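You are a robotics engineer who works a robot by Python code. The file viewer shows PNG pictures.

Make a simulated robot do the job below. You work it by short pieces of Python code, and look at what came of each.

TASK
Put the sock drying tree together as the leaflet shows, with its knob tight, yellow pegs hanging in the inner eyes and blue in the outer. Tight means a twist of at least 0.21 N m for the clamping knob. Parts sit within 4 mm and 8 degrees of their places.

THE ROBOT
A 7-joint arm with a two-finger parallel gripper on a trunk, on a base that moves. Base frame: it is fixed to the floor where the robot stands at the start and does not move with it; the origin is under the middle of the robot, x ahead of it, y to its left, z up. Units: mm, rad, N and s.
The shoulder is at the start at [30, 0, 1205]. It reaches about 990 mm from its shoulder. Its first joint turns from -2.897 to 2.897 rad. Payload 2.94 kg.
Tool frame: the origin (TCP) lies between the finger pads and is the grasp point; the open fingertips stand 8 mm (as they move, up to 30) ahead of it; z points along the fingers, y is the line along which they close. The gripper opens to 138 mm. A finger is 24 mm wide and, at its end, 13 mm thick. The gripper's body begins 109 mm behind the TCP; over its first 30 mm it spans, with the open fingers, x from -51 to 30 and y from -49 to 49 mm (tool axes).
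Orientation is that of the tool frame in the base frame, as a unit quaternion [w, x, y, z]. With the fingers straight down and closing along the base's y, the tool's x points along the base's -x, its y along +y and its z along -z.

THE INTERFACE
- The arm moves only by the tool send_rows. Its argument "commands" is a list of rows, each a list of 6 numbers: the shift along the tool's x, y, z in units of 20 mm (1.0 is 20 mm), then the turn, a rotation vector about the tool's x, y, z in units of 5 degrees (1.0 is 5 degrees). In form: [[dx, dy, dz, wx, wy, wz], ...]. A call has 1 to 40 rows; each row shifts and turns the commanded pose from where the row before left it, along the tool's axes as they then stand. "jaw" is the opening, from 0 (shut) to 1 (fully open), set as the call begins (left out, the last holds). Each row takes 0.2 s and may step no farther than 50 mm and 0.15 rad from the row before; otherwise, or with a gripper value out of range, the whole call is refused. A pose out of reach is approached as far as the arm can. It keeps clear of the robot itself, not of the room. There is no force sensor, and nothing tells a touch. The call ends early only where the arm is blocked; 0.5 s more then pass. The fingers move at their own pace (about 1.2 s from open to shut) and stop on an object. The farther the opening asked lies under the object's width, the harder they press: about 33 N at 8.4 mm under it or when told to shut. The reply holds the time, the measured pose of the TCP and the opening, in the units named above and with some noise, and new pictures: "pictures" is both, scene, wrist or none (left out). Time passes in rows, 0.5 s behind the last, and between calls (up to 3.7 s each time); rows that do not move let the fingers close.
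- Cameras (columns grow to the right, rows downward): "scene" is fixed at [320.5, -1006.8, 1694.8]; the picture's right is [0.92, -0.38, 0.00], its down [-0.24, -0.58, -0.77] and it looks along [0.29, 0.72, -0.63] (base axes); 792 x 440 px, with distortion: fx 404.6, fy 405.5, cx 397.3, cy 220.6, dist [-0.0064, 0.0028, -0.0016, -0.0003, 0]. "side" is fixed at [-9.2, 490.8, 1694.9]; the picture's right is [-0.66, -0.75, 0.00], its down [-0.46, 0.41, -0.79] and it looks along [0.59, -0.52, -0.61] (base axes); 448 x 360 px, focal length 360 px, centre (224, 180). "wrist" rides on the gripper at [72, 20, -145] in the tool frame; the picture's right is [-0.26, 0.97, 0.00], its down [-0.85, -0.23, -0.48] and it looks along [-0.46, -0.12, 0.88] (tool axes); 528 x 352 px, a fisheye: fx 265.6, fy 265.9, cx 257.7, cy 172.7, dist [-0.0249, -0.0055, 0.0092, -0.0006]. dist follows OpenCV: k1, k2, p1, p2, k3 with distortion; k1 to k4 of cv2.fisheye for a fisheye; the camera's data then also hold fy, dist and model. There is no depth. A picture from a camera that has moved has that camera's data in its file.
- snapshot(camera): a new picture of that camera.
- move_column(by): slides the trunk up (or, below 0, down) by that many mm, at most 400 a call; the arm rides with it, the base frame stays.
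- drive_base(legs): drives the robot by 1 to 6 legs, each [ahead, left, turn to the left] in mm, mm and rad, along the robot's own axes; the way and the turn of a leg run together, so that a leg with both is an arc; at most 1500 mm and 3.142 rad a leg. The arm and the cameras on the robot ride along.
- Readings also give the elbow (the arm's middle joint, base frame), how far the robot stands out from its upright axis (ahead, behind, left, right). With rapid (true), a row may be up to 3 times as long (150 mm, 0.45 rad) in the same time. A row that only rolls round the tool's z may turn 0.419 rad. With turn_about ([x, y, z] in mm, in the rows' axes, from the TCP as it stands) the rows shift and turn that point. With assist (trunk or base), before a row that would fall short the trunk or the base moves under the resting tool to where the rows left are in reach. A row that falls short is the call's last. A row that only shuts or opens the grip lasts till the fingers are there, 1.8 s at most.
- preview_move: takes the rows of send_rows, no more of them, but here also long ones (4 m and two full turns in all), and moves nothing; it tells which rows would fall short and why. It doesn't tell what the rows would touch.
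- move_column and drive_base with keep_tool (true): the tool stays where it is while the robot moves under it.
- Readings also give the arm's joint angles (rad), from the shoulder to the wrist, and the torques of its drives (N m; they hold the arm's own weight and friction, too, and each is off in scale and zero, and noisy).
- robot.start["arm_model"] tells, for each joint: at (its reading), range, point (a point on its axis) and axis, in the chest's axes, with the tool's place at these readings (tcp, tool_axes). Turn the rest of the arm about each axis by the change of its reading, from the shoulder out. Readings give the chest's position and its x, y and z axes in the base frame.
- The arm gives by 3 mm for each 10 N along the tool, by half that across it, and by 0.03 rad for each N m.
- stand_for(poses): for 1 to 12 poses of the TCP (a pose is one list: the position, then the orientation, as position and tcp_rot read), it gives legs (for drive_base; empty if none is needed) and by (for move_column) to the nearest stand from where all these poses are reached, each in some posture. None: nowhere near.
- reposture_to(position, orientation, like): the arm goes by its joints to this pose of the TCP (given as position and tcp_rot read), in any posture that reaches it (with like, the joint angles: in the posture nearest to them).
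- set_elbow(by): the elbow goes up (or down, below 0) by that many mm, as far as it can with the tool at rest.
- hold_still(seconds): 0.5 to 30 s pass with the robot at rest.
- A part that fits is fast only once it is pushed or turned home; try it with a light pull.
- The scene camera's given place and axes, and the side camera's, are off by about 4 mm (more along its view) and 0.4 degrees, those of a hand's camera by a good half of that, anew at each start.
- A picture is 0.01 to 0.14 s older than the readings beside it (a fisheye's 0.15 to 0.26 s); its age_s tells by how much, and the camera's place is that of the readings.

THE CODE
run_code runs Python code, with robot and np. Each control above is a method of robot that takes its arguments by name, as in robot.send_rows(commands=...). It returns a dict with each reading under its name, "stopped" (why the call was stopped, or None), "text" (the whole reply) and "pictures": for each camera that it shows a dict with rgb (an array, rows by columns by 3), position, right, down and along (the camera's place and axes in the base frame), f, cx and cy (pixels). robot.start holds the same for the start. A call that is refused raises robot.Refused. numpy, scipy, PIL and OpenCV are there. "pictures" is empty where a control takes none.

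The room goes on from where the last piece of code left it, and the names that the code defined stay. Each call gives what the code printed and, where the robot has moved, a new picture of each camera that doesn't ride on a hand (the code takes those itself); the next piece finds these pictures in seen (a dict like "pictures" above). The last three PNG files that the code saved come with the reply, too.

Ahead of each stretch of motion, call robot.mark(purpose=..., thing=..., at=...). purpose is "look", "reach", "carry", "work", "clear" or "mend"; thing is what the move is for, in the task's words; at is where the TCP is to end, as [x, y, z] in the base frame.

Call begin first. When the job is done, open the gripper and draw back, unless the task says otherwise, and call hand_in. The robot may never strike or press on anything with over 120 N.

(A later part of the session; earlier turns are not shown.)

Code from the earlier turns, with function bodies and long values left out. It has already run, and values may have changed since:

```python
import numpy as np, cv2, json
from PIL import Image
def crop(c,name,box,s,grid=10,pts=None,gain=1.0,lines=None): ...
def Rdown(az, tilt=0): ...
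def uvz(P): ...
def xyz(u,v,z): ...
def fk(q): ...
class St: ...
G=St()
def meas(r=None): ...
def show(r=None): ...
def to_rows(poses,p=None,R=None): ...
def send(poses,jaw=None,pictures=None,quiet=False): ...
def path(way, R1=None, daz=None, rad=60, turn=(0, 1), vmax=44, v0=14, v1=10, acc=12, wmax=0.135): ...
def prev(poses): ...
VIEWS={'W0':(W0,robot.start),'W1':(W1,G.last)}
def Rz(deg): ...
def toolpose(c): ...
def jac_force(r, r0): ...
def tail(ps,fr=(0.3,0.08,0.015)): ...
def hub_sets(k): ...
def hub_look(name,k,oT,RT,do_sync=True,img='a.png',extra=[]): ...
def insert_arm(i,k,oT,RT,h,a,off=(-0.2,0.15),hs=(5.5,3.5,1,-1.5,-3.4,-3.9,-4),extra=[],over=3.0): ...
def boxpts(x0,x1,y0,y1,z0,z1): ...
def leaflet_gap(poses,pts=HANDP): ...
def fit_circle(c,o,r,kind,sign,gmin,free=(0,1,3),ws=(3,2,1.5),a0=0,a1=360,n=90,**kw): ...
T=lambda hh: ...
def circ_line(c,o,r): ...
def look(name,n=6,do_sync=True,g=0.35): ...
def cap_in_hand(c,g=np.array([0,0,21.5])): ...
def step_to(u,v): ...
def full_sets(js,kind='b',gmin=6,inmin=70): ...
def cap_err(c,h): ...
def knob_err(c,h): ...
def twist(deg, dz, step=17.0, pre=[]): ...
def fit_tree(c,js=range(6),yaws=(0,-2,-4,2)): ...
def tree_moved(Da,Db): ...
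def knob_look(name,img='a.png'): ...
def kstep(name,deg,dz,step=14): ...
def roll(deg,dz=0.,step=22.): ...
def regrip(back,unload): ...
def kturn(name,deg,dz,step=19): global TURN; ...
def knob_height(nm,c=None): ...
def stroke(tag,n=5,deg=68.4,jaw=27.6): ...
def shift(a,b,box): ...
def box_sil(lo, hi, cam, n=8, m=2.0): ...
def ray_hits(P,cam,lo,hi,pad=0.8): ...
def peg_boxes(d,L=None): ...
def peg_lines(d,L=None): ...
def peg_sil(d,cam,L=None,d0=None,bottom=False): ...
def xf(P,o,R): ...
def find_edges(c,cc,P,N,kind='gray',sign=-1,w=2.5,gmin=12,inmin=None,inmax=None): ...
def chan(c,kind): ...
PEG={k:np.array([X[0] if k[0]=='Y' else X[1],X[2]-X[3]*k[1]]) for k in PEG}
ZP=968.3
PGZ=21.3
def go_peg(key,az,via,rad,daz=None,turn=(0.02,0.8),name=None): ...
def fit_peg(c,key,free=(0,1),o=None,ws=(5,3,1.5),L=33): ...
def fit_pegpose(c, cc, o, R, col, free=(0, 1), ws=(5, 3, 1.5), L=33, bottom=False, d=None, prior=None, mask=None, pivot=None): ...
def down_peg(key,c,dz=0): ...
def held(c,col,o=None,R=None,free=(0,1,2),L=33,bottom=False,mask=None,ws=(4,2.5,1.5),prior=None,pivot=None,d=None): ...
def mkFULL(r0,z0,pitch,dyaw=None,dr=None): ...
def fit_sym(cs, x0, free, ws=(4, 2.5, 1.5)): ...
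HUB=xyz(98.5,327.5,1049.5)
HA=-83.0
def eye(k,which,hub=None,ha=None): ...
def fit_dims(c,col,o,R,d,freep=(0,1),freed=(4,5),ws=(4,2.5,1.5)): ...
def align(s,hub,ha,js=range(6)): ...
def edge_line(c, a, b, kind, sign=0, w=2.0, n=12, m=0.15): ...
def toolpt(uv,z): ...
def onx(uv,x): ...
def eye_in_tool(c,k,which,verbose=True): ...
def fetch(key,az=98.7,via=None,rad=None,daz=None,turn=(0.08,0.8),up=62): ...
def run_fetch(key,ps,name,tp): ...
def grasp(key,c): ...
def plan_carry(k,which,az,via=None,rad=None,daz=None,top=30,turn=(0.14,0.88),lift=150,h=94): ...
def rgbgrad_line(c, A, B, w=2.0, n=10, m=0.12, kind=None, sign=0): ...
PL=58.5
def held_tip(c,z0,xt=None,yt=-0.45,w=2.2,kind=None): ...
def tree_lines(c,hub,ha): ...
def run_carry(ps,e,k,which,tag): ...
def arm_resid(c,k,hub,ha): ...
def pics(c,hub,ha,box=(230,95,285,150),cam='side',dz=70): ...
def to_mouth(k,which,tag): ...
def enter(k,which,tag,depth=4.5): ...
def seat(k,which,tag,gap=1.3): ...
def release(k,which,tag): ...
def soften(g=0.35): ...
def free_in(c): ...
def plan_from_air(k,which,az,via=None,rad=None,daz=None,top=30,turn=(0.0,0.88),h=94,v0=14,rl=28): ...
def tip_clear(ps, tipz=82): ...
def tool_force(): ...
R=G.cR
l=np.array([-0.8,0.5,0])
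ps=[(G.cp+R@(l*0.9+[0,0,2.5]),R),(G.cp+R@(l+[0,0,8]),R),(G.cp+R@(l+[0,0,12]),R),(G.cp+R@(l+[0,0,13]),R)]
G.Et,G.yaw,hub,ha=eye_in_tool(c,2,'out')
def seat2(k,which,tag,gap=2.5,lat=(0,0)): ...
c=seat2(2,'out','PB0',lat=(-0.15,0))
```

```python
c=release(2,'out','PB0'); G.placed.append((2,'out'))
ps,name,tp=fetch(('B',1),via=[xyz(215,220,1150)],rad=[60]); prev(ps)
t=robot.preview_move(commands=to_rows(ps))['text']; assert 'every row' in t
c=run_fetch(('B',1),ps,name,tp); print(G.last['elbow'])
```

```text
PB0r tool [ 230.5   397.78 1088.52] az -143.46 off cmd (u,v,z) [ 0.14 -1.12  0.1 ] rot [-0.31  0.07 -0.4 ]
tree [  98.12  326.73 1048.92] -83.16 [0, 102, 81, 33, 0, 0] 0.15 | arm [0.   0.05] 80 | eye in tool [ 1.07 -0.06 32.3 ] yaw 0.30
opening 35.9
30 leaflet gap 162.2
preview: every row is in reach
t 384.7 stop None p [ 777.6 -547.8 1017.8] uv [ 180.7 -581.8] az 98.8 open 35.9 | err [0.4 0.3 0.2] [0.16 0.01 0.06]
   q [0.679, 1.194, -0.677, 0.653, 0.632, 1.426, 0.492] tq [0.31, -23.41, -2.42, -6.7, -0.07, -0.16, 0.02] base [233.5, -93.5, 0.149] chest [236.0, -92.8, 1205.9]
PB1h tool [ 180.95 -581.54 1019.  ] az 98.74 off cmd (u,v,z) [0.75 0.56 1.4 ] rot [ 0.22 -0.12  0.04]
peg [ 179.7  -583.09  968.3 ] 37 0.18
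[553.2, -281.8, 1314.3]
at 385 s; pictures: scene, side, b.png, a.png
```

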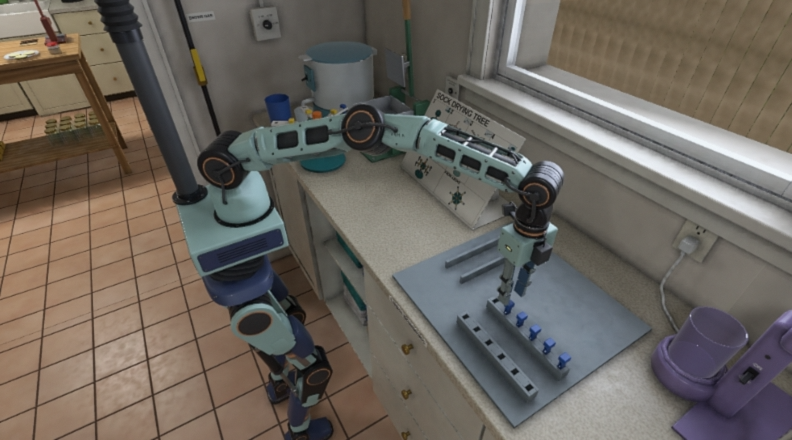

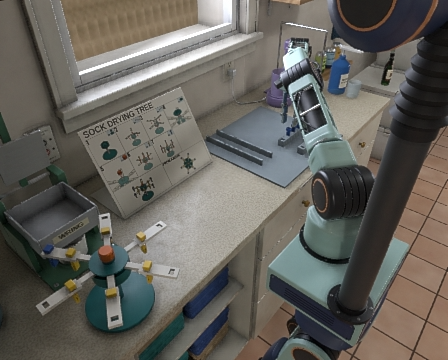

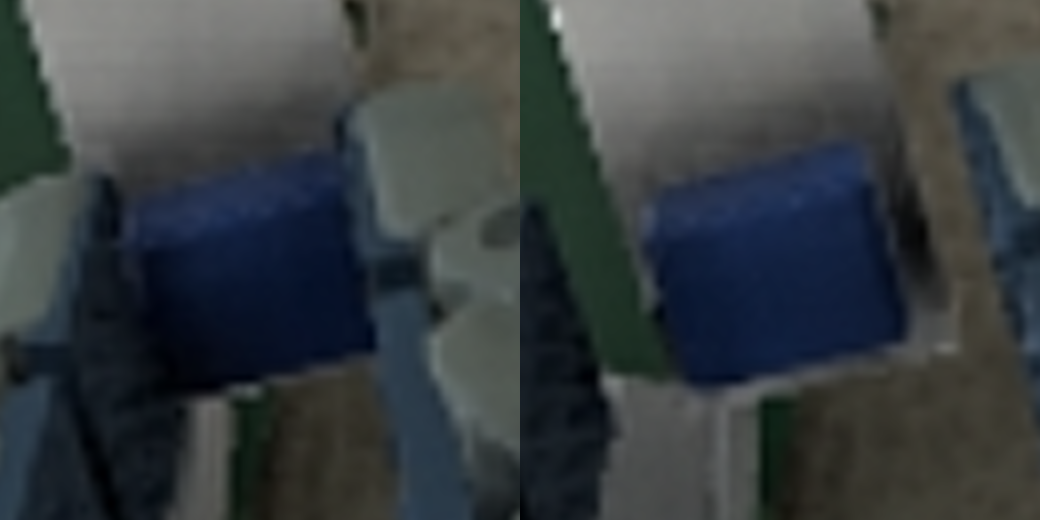

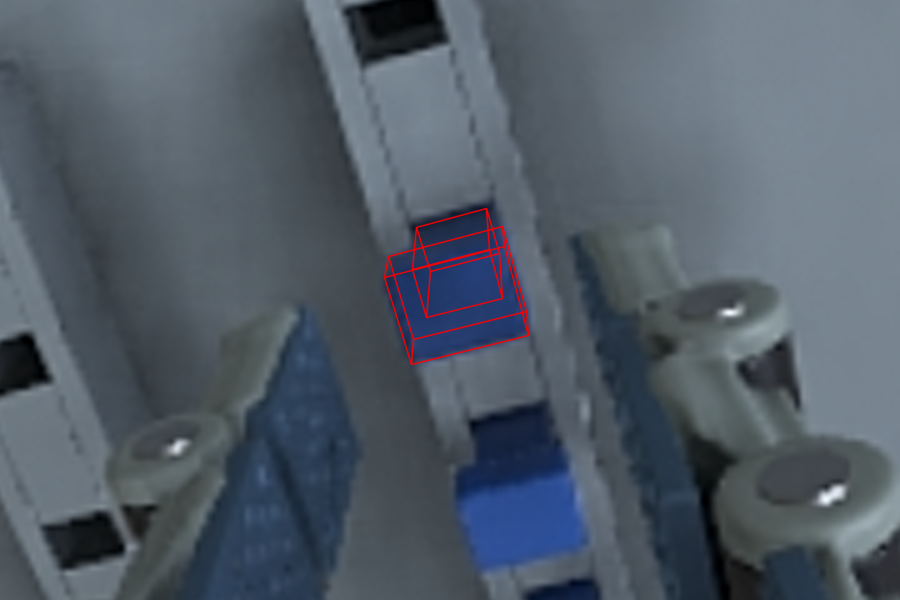

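```python
c=grasp(('B',1),c)
def plan_carry2(k,which,az,via=None,rad=None,daz=None,top=30,turn=(0.14,0.88),lift=125,r0=55,h=94,rl=28):
    e=eye(k,which); hov=e+[0,0,h]; az=az+((HA+60*k-az+90)%180-90); tR=Rdown(az)
    ps=tail(path([G.cp+[0,0,lift]]+(via or [])+[hov+[0,0,top],hov],tR,daz=daz,rad=[r0]+(rad or [])+[rl],turn=turn,v0=6,acc=8))
    print(len(ps),'leaflet gap',leaflet_gap(ps),'az',az,tip_clear(ps)); prev(ps); print([uvz(p).round(0).tolist() for p,R in ps[:7]]); return ps,e
ps,e=plan_carry2(3,'out',277,via=[xyz(116,290,1203)],rad=[80],daz=178,top=42,rl=40)
```

```text
peg [ 179.7  -583.09  968.3 ] 37 0.18
t 386.0 stop None p [ 776.5 -550.2  990.1] uv [ 179.2 -584. ] az 98.8 open 35.9 | err [-0.4 -1.   0.2] [ 0.25 -0.06  0.06]
   q [0.674, 1.216, -0.665, 0.688, 0.635, 1.37, 0.48] tq [0.18, -23.13, -2.54, -6.97, -0.09, -0.14, -0.01] base [233.5, -93.5, 0.149] chest [235.9, -92.6, 1205.9]
PB1d tool [ 180.37 -582.8   990.31] az 98.70 off cmd (u,v,z) [0.57 0.29 0.41] rot [ 0.2  -0.19  0.  ]
head in tool [ 0.39  0.18 21.81] 37 0.23 z [22.  21.8 21.6]
trim [0. 0. 0.]
t 387.2 stop None p [ 776.5 -550.   990.1] uv [ 179.3 -583.8] az 98.7 open 20.1 | err [-0.4 -0.8  0.2] [-0.09  0.07 -0.03]
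   q [0.67, 1.215, -0.667, 0.695, 0.632, 1.365, 0.48] tq [0.3, -22.91, -2.55, -7.14, -0.11, -0.06, 0.02] base [233.5, -93.5, 0.149] chest [236.0, -92.6, 1205.9]
PB1g tool [ 178.45 -583.34  990.41] az 98.68 off cmd (u,v,z) [-1.35 -0.25  0.51] rot [-0.09 -0.04 -0.02]
z0 21.86 [22.1 21.8]
38 leaflet gap 213.4 az 277.0 {'knob': np.float64(20.4), 'cap': np.float64(43.5), 'pegs': np.float64(35.2)}
preview: every row is in reach
[[180.0, -583.0, 1000.0], [180.0, -583.0, 1018.0], [180.0, -583.0, 1043.0], [180.0, -582.0, 1076.0], [178.0, -560.0, 1110.0], [175.0, -519.0, 1121.0], [172.0, -476.0, 1126.0]]
at 387 s; pictures: scene, side, a.png
```

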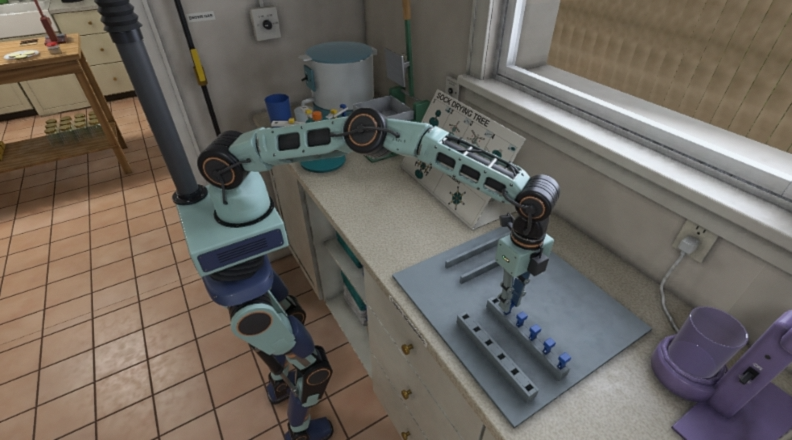

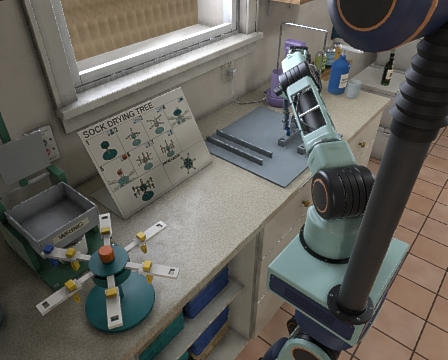

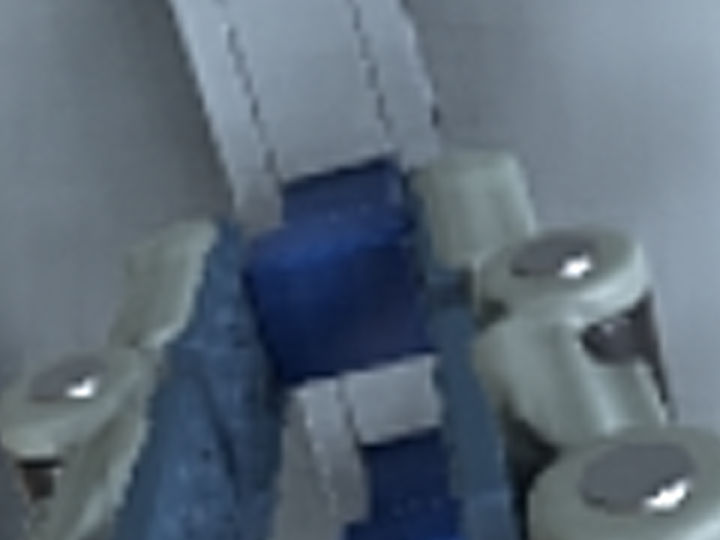

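```python
c=run_carry(ps,e,3,'out','PB1'); print(G.last['elbow'])
```

```text
t 394.9 stop None p [ 539.1  485.2 1149.8] uv [101.2 475.4] az -82.9 open 20.1 | err [-1.6 -1.4 -1. ] [ 0.17 -0.15  0.13]
   q [-0.96, 0.81, 0.045, 0.885, -0.035, 1.447, -0.552] tq [0.45, -20.1, 0.66, -8.5, -0.13, -0.11, 0.02] base [233.5, -93.5, 0.149] chest [236.0, -92.5, 1206.2]
PB1s tool [ 101.1   478.19 1149.9 ] az -82.93 off cmd (u,v,z) [-1.83  1.7  -0.9 ] rot [ 0.06 -0.1   0.07]
tree [  98.7   328.28 1048.4 ] -82.92 [0, 0, 87, 106, 51, 0] 0.22 | arm [ 0.01 -0.02] 106 | eye in tool [ 0.93 -1.68 94.2 ] yaw 0.02
head x 0.19 (0.17) tip x 0.24 (0.10) left -7.07 (0.42) right 7.29 (0.47) g [57, 15, 39, 17]
to go [ 0.69 -1.52 13.83]
[391.8, 164.9, 1428.9]
at 395 s; pictures: scene, side, a.png, b.png
```

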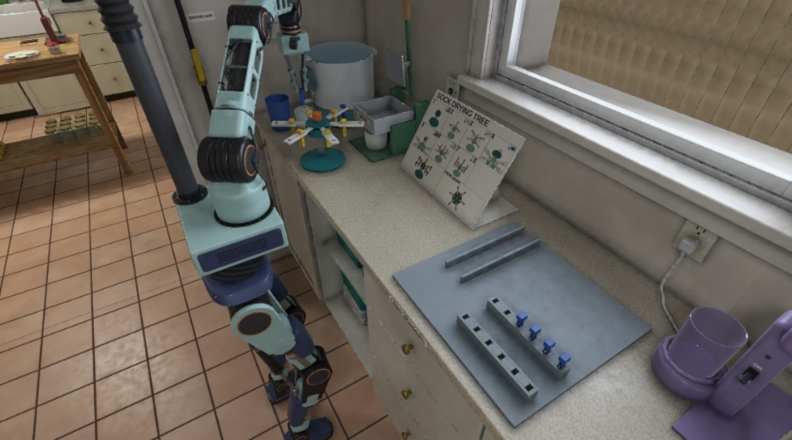

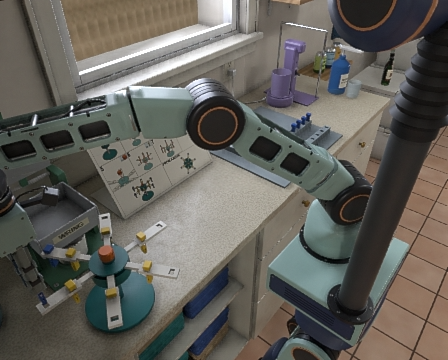

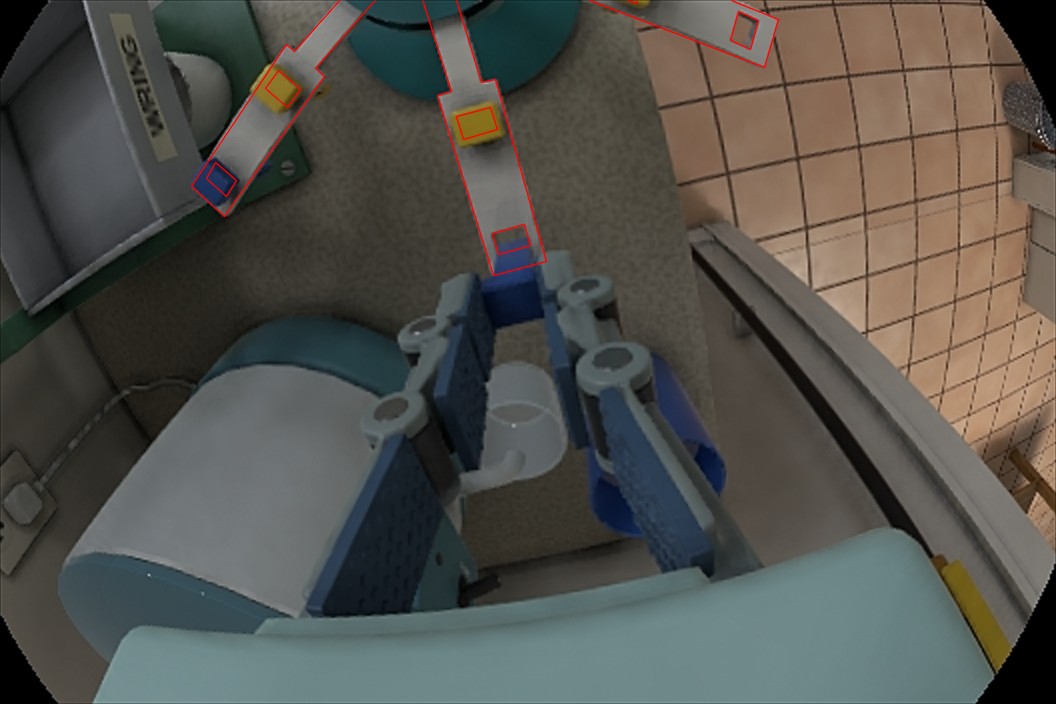

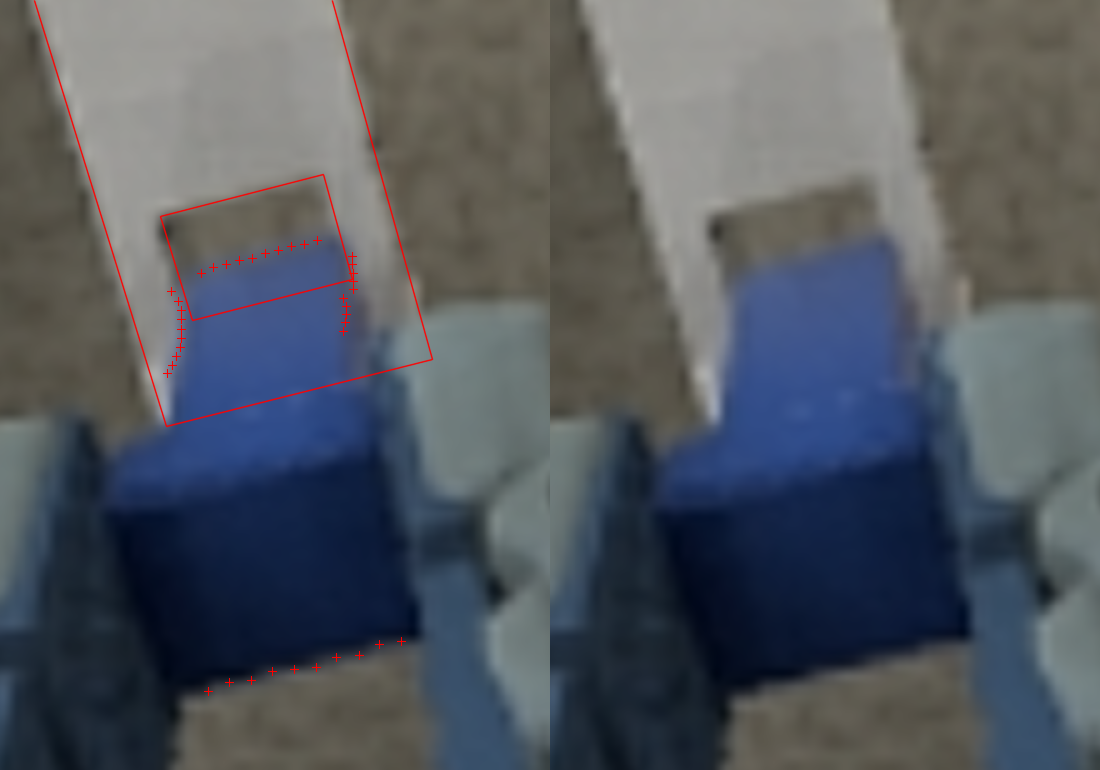

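```python
G.tip=np.array([0.7,-0.05,G.z0+PL]); G.xh=0.65
G.Et[2]-=0.3; soften()
c=to_mouth(3,'out','PB1'); show()
```

```text
PB1m tool [ 103.52  477.34 1138.5 ] az -82.95 off cmd (u,v,z) [ 1.14 -0.68 -0.87] rot [-0.03  0.01  0.02]
tree [ 100.08  327.8  1046.89] -82.94 [0, 0, 91, 103, 51, 0] 0.20 | arm [ 0.   -0.01] 103 | eye in tool [ 0.5  -0.81 84.31] yaw 0.01
to go [-0.2  -0.76  3.94]
t 395.7 stop None p [ 540.2  486.1 1138.5] uv [102.4 476.1] az -82.9 open 20.1 | err [ 0.3 -1.9 -0.9] [ 0.07 -0.04  0.1 ]
   q [-0.958, 0.817, 0.045, 0.904, -0.035, 1.421, -0.553] tq [0.09, -21.2, 0.91, -8.45, -0.18, -0.15, 0.06] base [233.5, -93.5, 0.149] chest [236.0, -92.5, 1206.2]
at 396 s; pictures: scene, side, a.png
```

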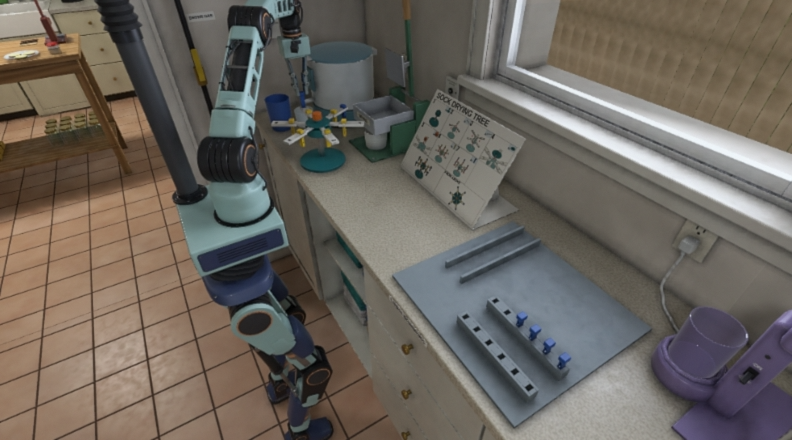

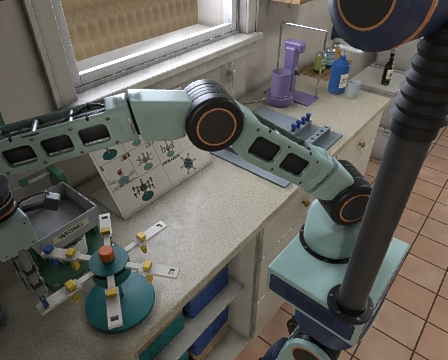

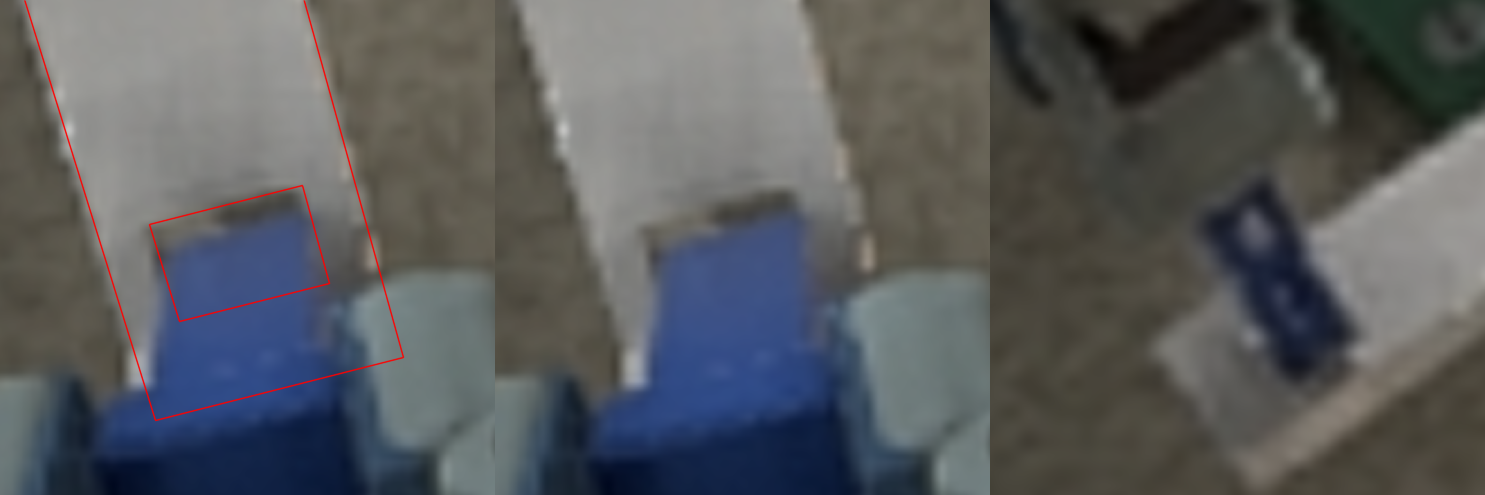

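```python
G.Et[1]-=0.2; G.Et[2]-=0.4
c=enter(3,'out','PB1',depth=4.0); print(tool_force())
```

```text
PB1n tool [ 102.38  477.38 1130.98] az -82.89 off cmd (u,v,z) [-0.63 -0.62 -0.84] rot [-0.04 -0.01  0.07]
tree [  98.32  326.94 1045.66] -82.84 [0, 0, 76, 99, 52, 0] 0.18 | arm [-0.12  0.02] 104 | eye in tool [ 1.51  0.1  78.02] yaw 0.05
F [-0.5 -0.3  0.4] to go [ 0.81  0.15 -2.35] head shift (array([-0.02,  0.05], dtype=float32), 0.998)
[ 0.  -0.3 -0.2]
at 397 s; pictures: scene, side, a.png
```

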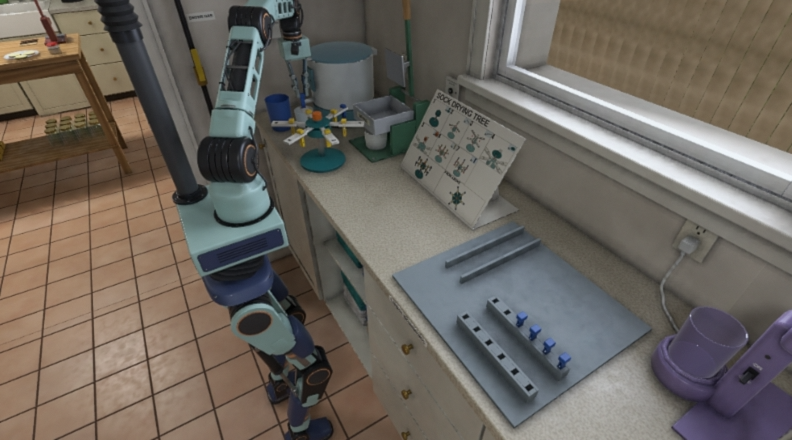

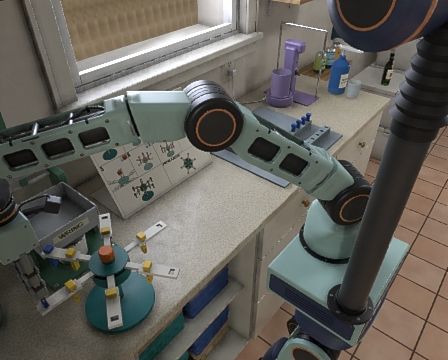

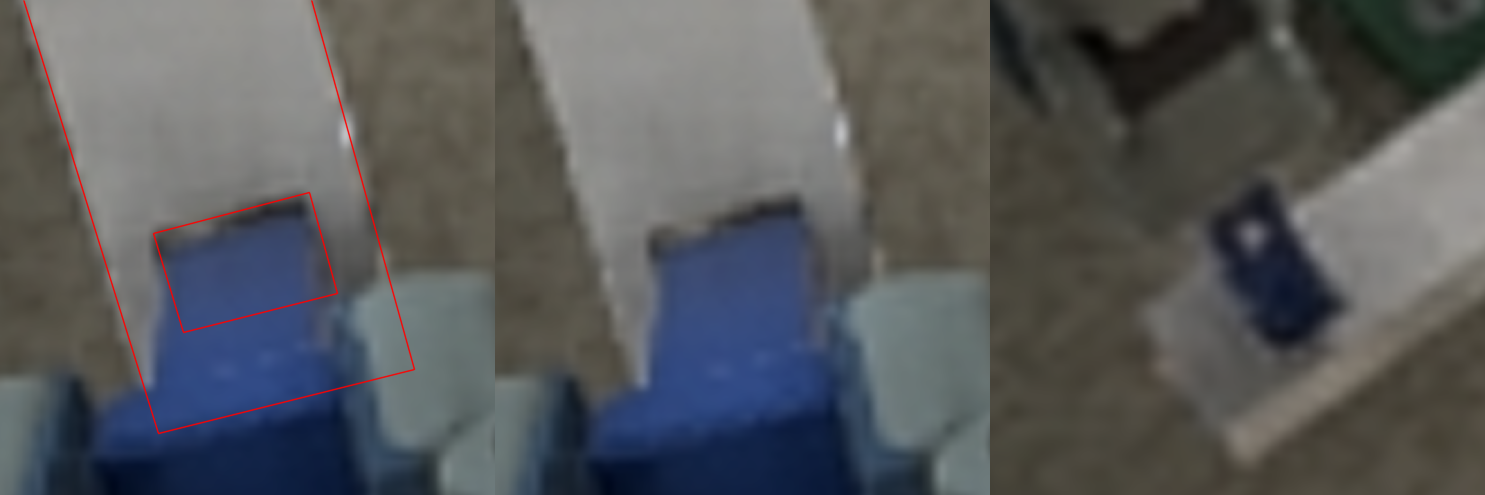

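```python
def deeper(k,which,tag,h=7,lat=(0,0)):
    R=G.cR; l=np.r_[lat,0]; send([(G.cp+R@(l*0.9+[0,0,h*0.4]),R),(G.cp+R@(l+[0,0,h*0.9]),R),(G.cp+R@(l+[0,0,h]),R)],quiet=True)
    c=look(tag+'o',do_sync=False); G.Et,G.yaw,hub,ha=eye_in_tool(c,k,which); F=jac_force(G.last,G.r0); Ft=tool_force(); d=G.Et-G.tip; sh=shift(G.c0,c,(240,138,274,166))
    print('F',F,'tool',Ft,'to go',d.round(2),sh); pics(c,hub,ha)
    return c,(F[2]<3 and np.hypot(*Ft[:2])<2.5 and d[2]<-6 and np.linalg.norm((hub-HUB)[:2])<2.5),Ft
c,ok,Ft=deeper(3,'out','PB1',lat=(0.3,0))
if ok:
    d=G.Et-np.array([G.xh,-0.4,0]); c=seat2(3,'out','PB1',lat=d[:2]*0.5+Ft[:2]*0.25)
```

```text
PB1o tool [ 102.78  475.34 1124.47] az -82.97 off cmd (u,v,z) [-0.23 -2.37 -0.35] rot [-0.06 -0.09 -0.  ]
tree [  98.22  325.75 1049.69] -83.01 [0, 0, 81, 100, 52, 0] 0.16 | arm [0.13 0.07] 100 | eye in tool [ 0.4   0.28 67.48] yaw -0.04
F [-0.6 -0.8  1.2] tool [-0.7 -0.3 -0.5] to go [ -0.3    0.33 -12.89] (array([-0.01,  0.04], dtype=float32), 0.996)
[-0.3   0.27 33.52]
PB1p tool [ 102.91  475.97 1090.39] az -82.95 off cmd (u,v,z) [ 0.13 -2.05 -0.91] rot [-0.05 -0.07  0.02]
tree [  98.03  326.03 1047.96] -83.06 [0, 0, 75, 84, 44, 0] 0.19 | arm [0.37 0.05] 84 | eye in tool [ 0.57  0.39 35.13] yaw -0.11
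F [-0.9 -0.6  0.1] tool [-0.6 -0.2  0.7] gap 3.26 by height 3.13
at 399 s; pictures: scene, side, a.png
```

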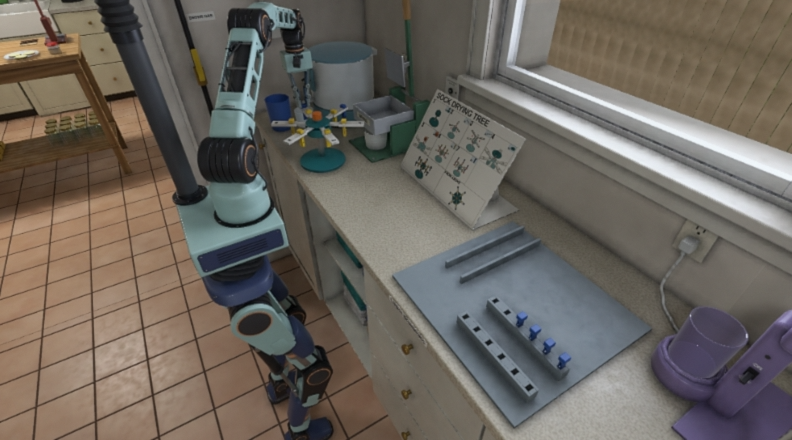

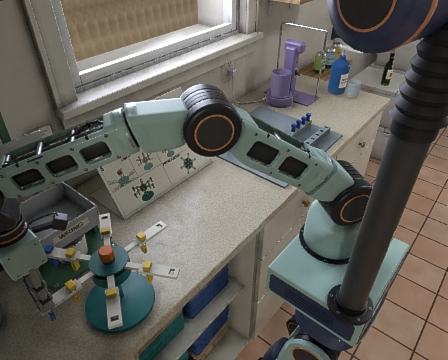

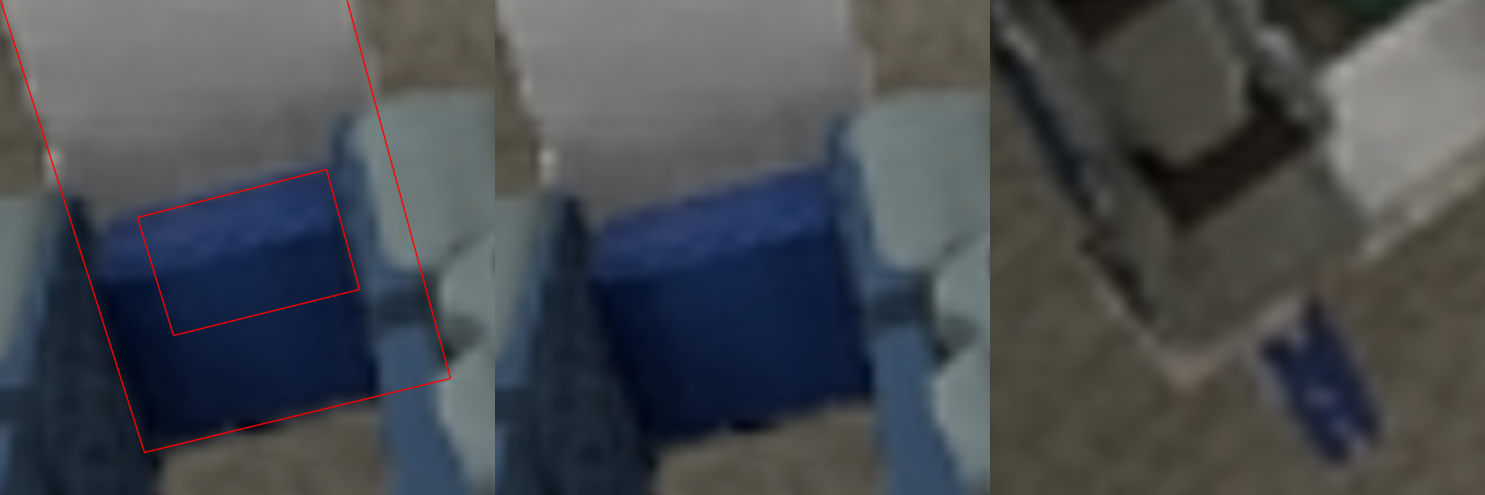

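```python
c=release(3,'out','PB1'); G.placed.append((3,'out'))
key=('B',2); tp=xyz(*PEG[key],ZP+PGZ)
ps=path([G.cp+[0,0,74],xyz(112,280,1162),xyz(120,150,1158)],Rdown(225),daz=-52,rad=[38,60],turn=(0.15,1.0),v0=10,v1=12); prev(ps); print(tip_clear(ps,30))
robot.mark(purpose='reach',thing='blue peg 3',at=tp.tolist())
send(ps); step_to(-288,-204); show()
```

```text
PB1r tool [ 102.99  475.86 1090.49] az -82.94 off cmd (u,v,z) [ 0.22 -2.16 -0.81] rot [-0.05 -0.08  0.02]
tree [  98.63  326.06 1048.75] -82.98 [0, 0, 76, 82, 44, 0] 0.20 | arm [-1.34  0.13] 91 | eye in tool [ 2.12  0.17 34.44] yaw -0.04
opening 36.0
preview: every row is in reach
{'knob': np.float64(35.2), 'cap': np.float64(59.4), 'pegs': np.float64(0.0)}
t 403.0 stop None p [ 606.5  167.1 1157.7] uv [119.7 150.7] az -134.8 open 36.0 | err [-0.4  0.7 -0.3] [0.02 0.26 0.18]
   q [-0.688, 0.182, -0.218, 1.848, 0.047, 1.119, -0.188] tq [0.06, -10.68, 0.36, -8.67, -0.18, 0.05, 0.07] base [233.5, -93.5, 0.149] chest [235.6, -92.1, 1205.2]
base at [-287.6 -202.7    0. ] turn [0.04 0.27 0.28]
t 405.2 stop None p [ 628.6   17.4 1158.3] uv [118.9  -0.6] az -134.7 open 36.0 | err [-0.  -0.3  0. ] [-0.    0.1   0.06]
   q [-0.688, 0.183, -0.218, 1.847, 0.047, 1.119, -0.188] tq [0.28, -10.93, 0.24, -8.46, -0.07, -0.09, -0.03] base [257.4, -243.9, 0.149] chest [258.2, -242.7, 1205.2]
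at 405 s; pictures: scene, side, b.png
```

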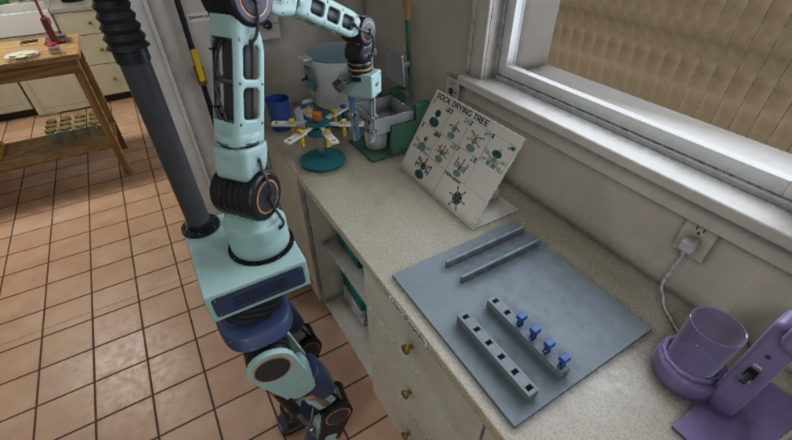

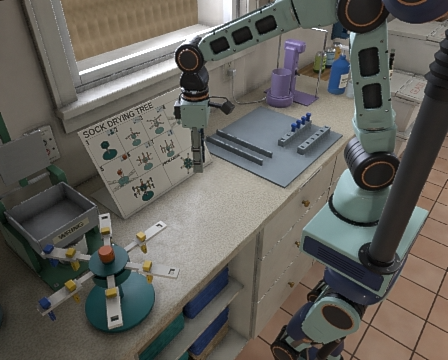

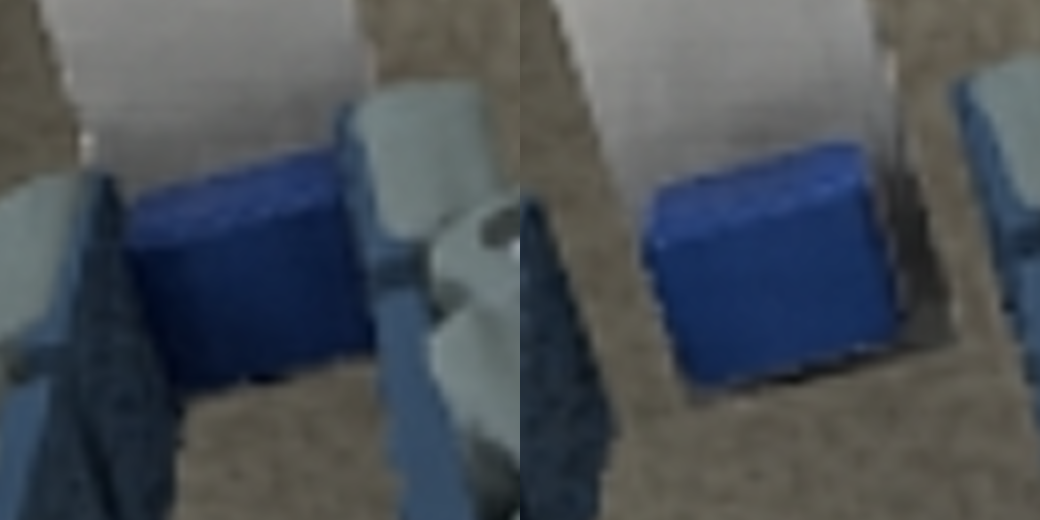

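```python
ps=tail(path([tp+[0,0,85],tp+[0,0,28]],Rdown(98.7),daz=-126,rad=[52],turn=(0.0,0.85),v0=14)); prev(ps); print(leaflet_gap(ps))
c=run_fetch(key,ps,'blue peg 3',tp); print(G.last['elbow'])
```

```text
preview: every row is in reach
211.7
t 410.8 stop None p [ 785.2 -585.4 1017.7] uv [ 182.5 -620.1] az 98.9 open 36.0 | err [2.  2.4 0.1] [ 0.09 -0.07  0.22]
   q [0.372, 0.915, -0.693, 1.272, 0.586, 1.155, 0.461] tq [-0.05, -19.45, -3.55, -6.9, -0.16, -0.15, 0.03] base [257.4, -244.3, 0.149] chest [258.2, -242.8, 1205.2]
PB2h tool [ 181.32 -618.81 1017.34] az 98.99 off cmd (u,v,z) [ 1.12  3.39 -0.26] rot [ 0.12 -0.04  0.29]
peg [ 178.87 -619.74  968.3 ] 37 0.18
[576.6, -326.2, 1401.7]
at 411 s; pictures: scene, side, a.png
```

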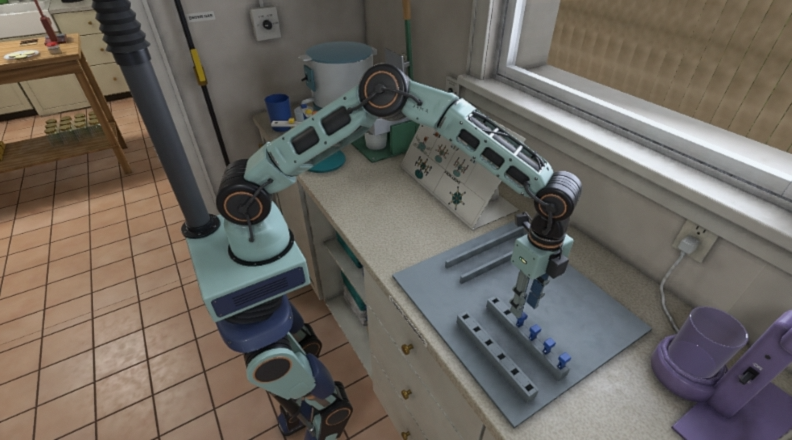

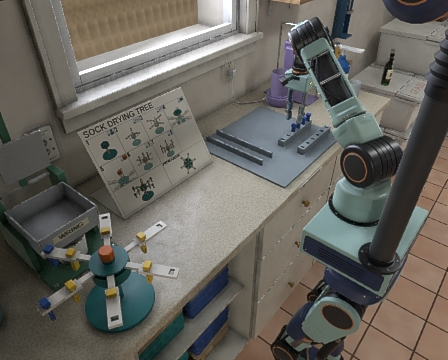

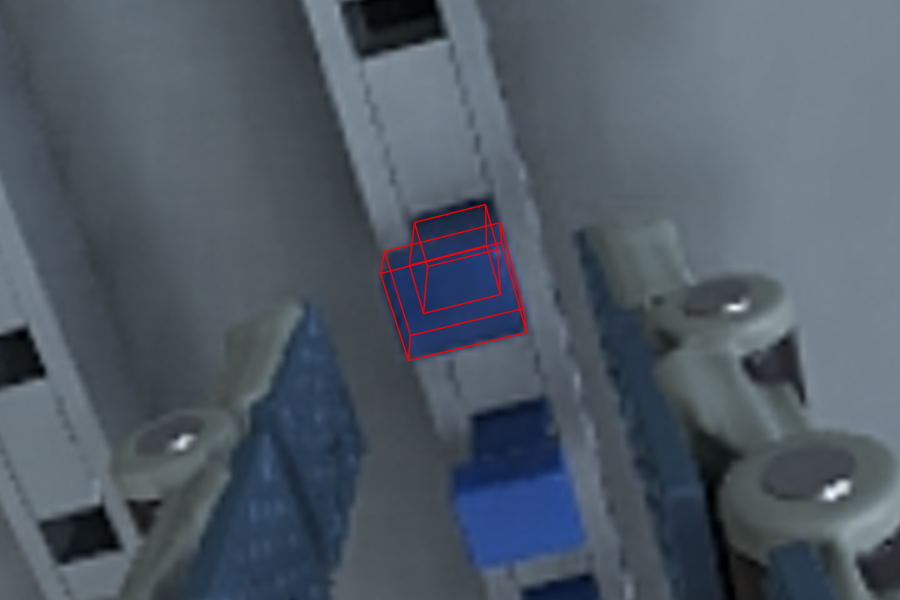

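```python
c=grasp(('B',2),c)
ps,e=plan_carry2(1,'out',157,top=22,lift=140,r0=62)
assert 'every row' in robot.preview_move(commands=to_rows(ps))['text'] and leaflet_gap(ps)>100
c=run_carry(ps,e,1,'out','PB2'); print(G.last['elbow'])
```

```text
peg [ 178.87 -619.74  968.3 ] 37 0.18
t 412.0 stop None p [ 782.9 -586.7  988.9] uv [ 180.  -621.1] az 98.9 open 36.0 | err [ 1.2 -1.2 -1. ] [ 0.09 -0.07  0.22]
   q [0.382, 0.946, -0.672, 1.295, 0.602, 1.103, 0.445] tq [0.18, -19.8, -3.6, -6.63, -0.03, -0.15, 0.01] base [257.4, -244.2, 0.149] chest [258.2, -242.8, 1205.2]
PB2d tool [ 179.56 -620.29  989.74] az 98.96 off cmd (u,v,z) [ 0.58 -0.55 -0.16] rot [ 0.03 -0.17  0.26]
head in tool [-1.28 -0.35 21.21] 37 0.18 z [21.4 20.6 21.6]
trim [-0.89  0.    0.  ]
t 413.6 stop None p [ 783.  -586.7  989. ] uv [ 180.1 -621.1] az 98.9 open 20.1 | err [ 1.2 -0.3 -0.9] [ 0.09 -0.07  0.22]
   q [0.382, 0.946, -0.672, 1.295, 0.602, 1.103, 0.445] tq [0.56, -19.56, -3.63, -6.98, -0.1, -0.06, 0.02] base [257.4, -244.2, 0.149] chest [258.2, -242.9, 1205.2]
PB2g tool [ 179.59 -620.29  989.74] az 98.96 off cmd (u,v,z) [ 0.61  0.33 -0.16] rot [ 0.03 -0.18  0.26]
z0 21.16 [21.4 20.7]
30 leaflet gap 179.7 az 157.0 {'knob': np.float64(125.1), 'cap': np.float64(86.1), 'pegs': np.float64(35.2)}
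preview: every row is in reach
[[179.0, -621.0, 1000.0], [179.0, -621.0, 1017.0], [179.0, -621.0, 1042.0], [179.0, -620.0, 1075.0], [180.0, -607.0, 1113.0], [182.0, -570.0, 1132.0], [184.0, -527.0, 1135.0]]
t 419.9 stop None p [ 696.4  277.6 1150.4] uv [225.3 246.4] az 156.9 open 20.1 | err [ 0.4 -2.8 -0.4] [-0.11  0.02 -0.07]
   q [-0.869, 0.942, -0.344, 0.663, 0.276, 1.566, 1.21] tq [0.57, -21.03, -0.84, -8.57, -0.1, 0.01, 0.01] base [257.4, -244.2, 0.149] chest [258.2, -242.9, 1204.9]
PB2s tool [ 226.15  247.49 1151.16] az 156.90 off cmd (u,v,z) [ 0.83 -1.68  0.36] rot [ 0.17 -0.09 -0.1 ]
tree [  98.69  326.81 1049.12] -83.26 [87, 94, 46, 0, 0, 0] 0.21 | arm [-0.56 -0.04] 96 | eye in tool [ 1.65 -0.53 94.73] yaw -0.16
head x -1.39 (0.35) tip x -1.01 (0.34) left -7.09 (0.20) right 7.78 (0.31) g [35, 36, 97, 31]
to go [ 2.66 -0.33 15.08]
[461.1, 19.1, 1388.7]
at 420 s; pictures: scene, side, a.png, b.png
```

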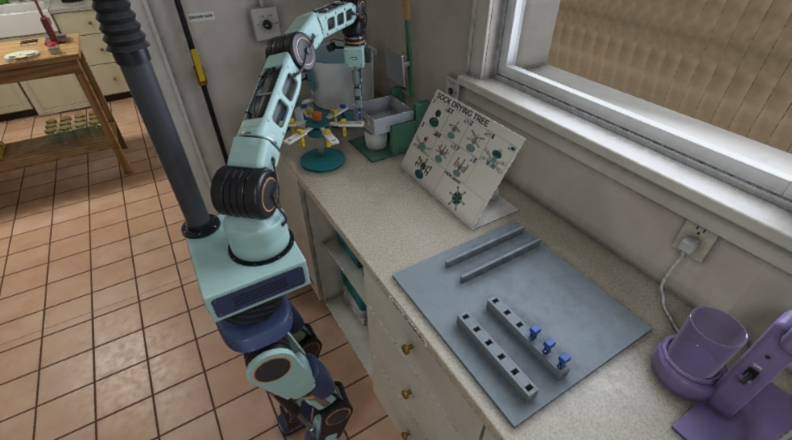

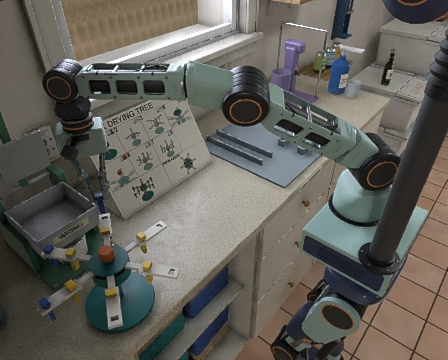

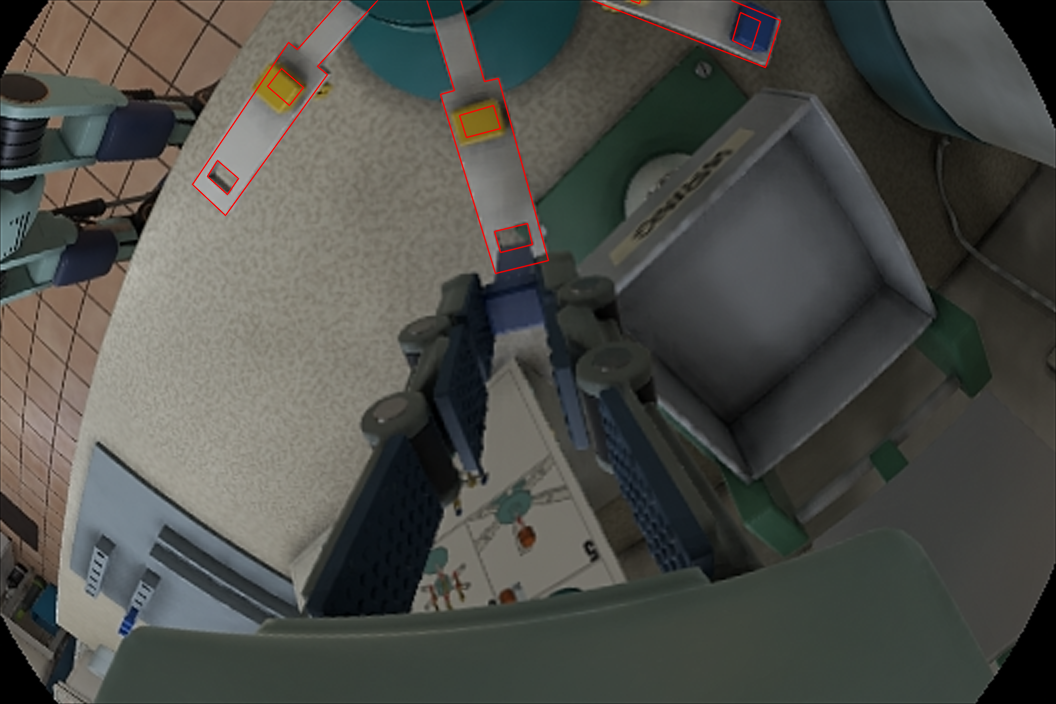

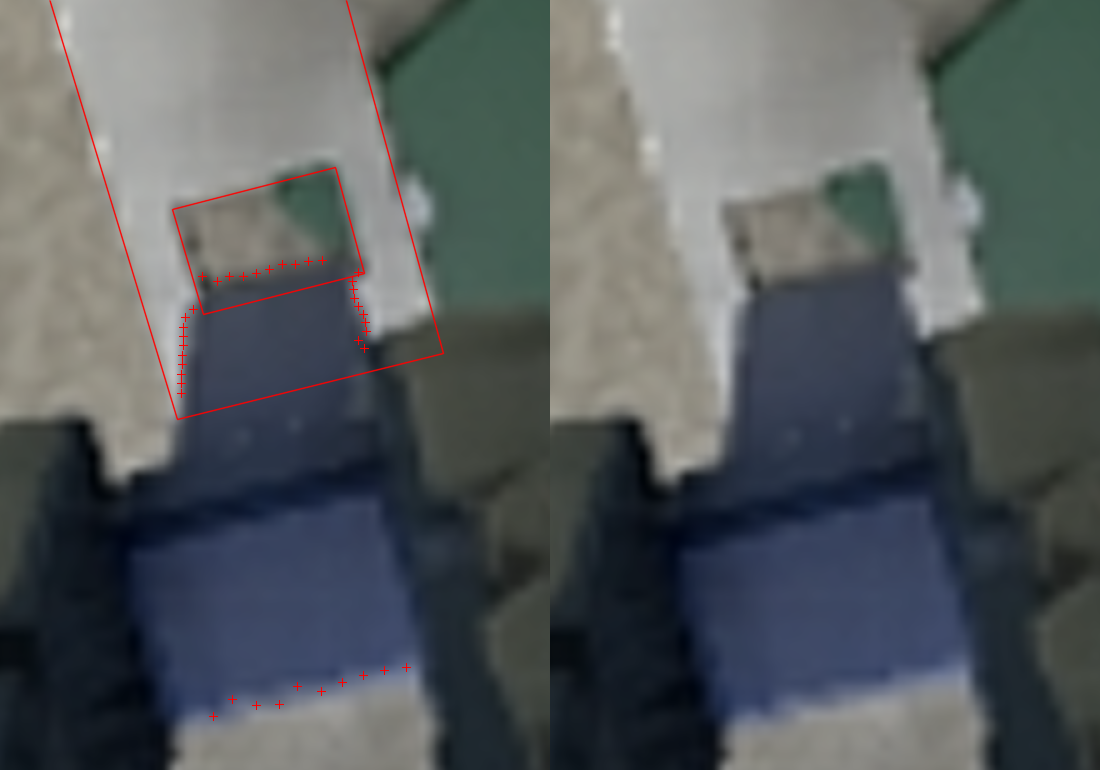

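```python
G.tip=np.array([-0.85,-0.25,G.z0+PL]); G.xh=-0.95
G.Et[2]-=0.3; soften()
c=to_mouth(1,'out','PB2'); show(); t2,xh,Q=held_tip(c,G.z0,xt=-1.3,yt=-0.25,w=1.3)
Image.fromarray(np.hstack([crop(c,None,(238,108,280,150),14,grid=0,gain=1.6,pts=Q),crop(c,None,(238,108,280,150),14,grid=0,gain=1.6)])).save('b.png')
```

```text
PB2m tool [ 224.27  248.58 1137.05] az 156.94 off cmd (u,v,z) [ 0.03  0.08 -2.33] rot [-0.03 -0.04  0.08]
tree [  98.31  326.77 1046.58] -83.25 [89, 80, 46, 0, 0, 0] 0.22 | arm [-0.38 -0.05] 81 | eye in tool [-0.33 -0.46 83.17] yaw -0.19
to go [ 0.52 -0.21  3.52]
t 420.9 stop None p [ 694.2  280.5 1137.7] uv [223.5 249.6] az 156.9 open 20.1 | err [-0.9  0.9 -1.7] [-0.17  0.06  0.08]
   q [-0.88, 0.934, -0.344, 0.716, 0.274, 1.524, 1.208] tq [0.24, -22.01, -1.08, -8.46, -0.16, -0.07, 0.02] base [257.4, -244.2, 0.149] chest [258.2, -242.8, 1204.9]
head x -1.33 (0.27) tip x -1.95 (0.16) left -7.35 (0.13) right 8.24 (0.12) g [31, 60, 104, 32]
at 421 s; pictures: scene, side, a.png, b.png
```

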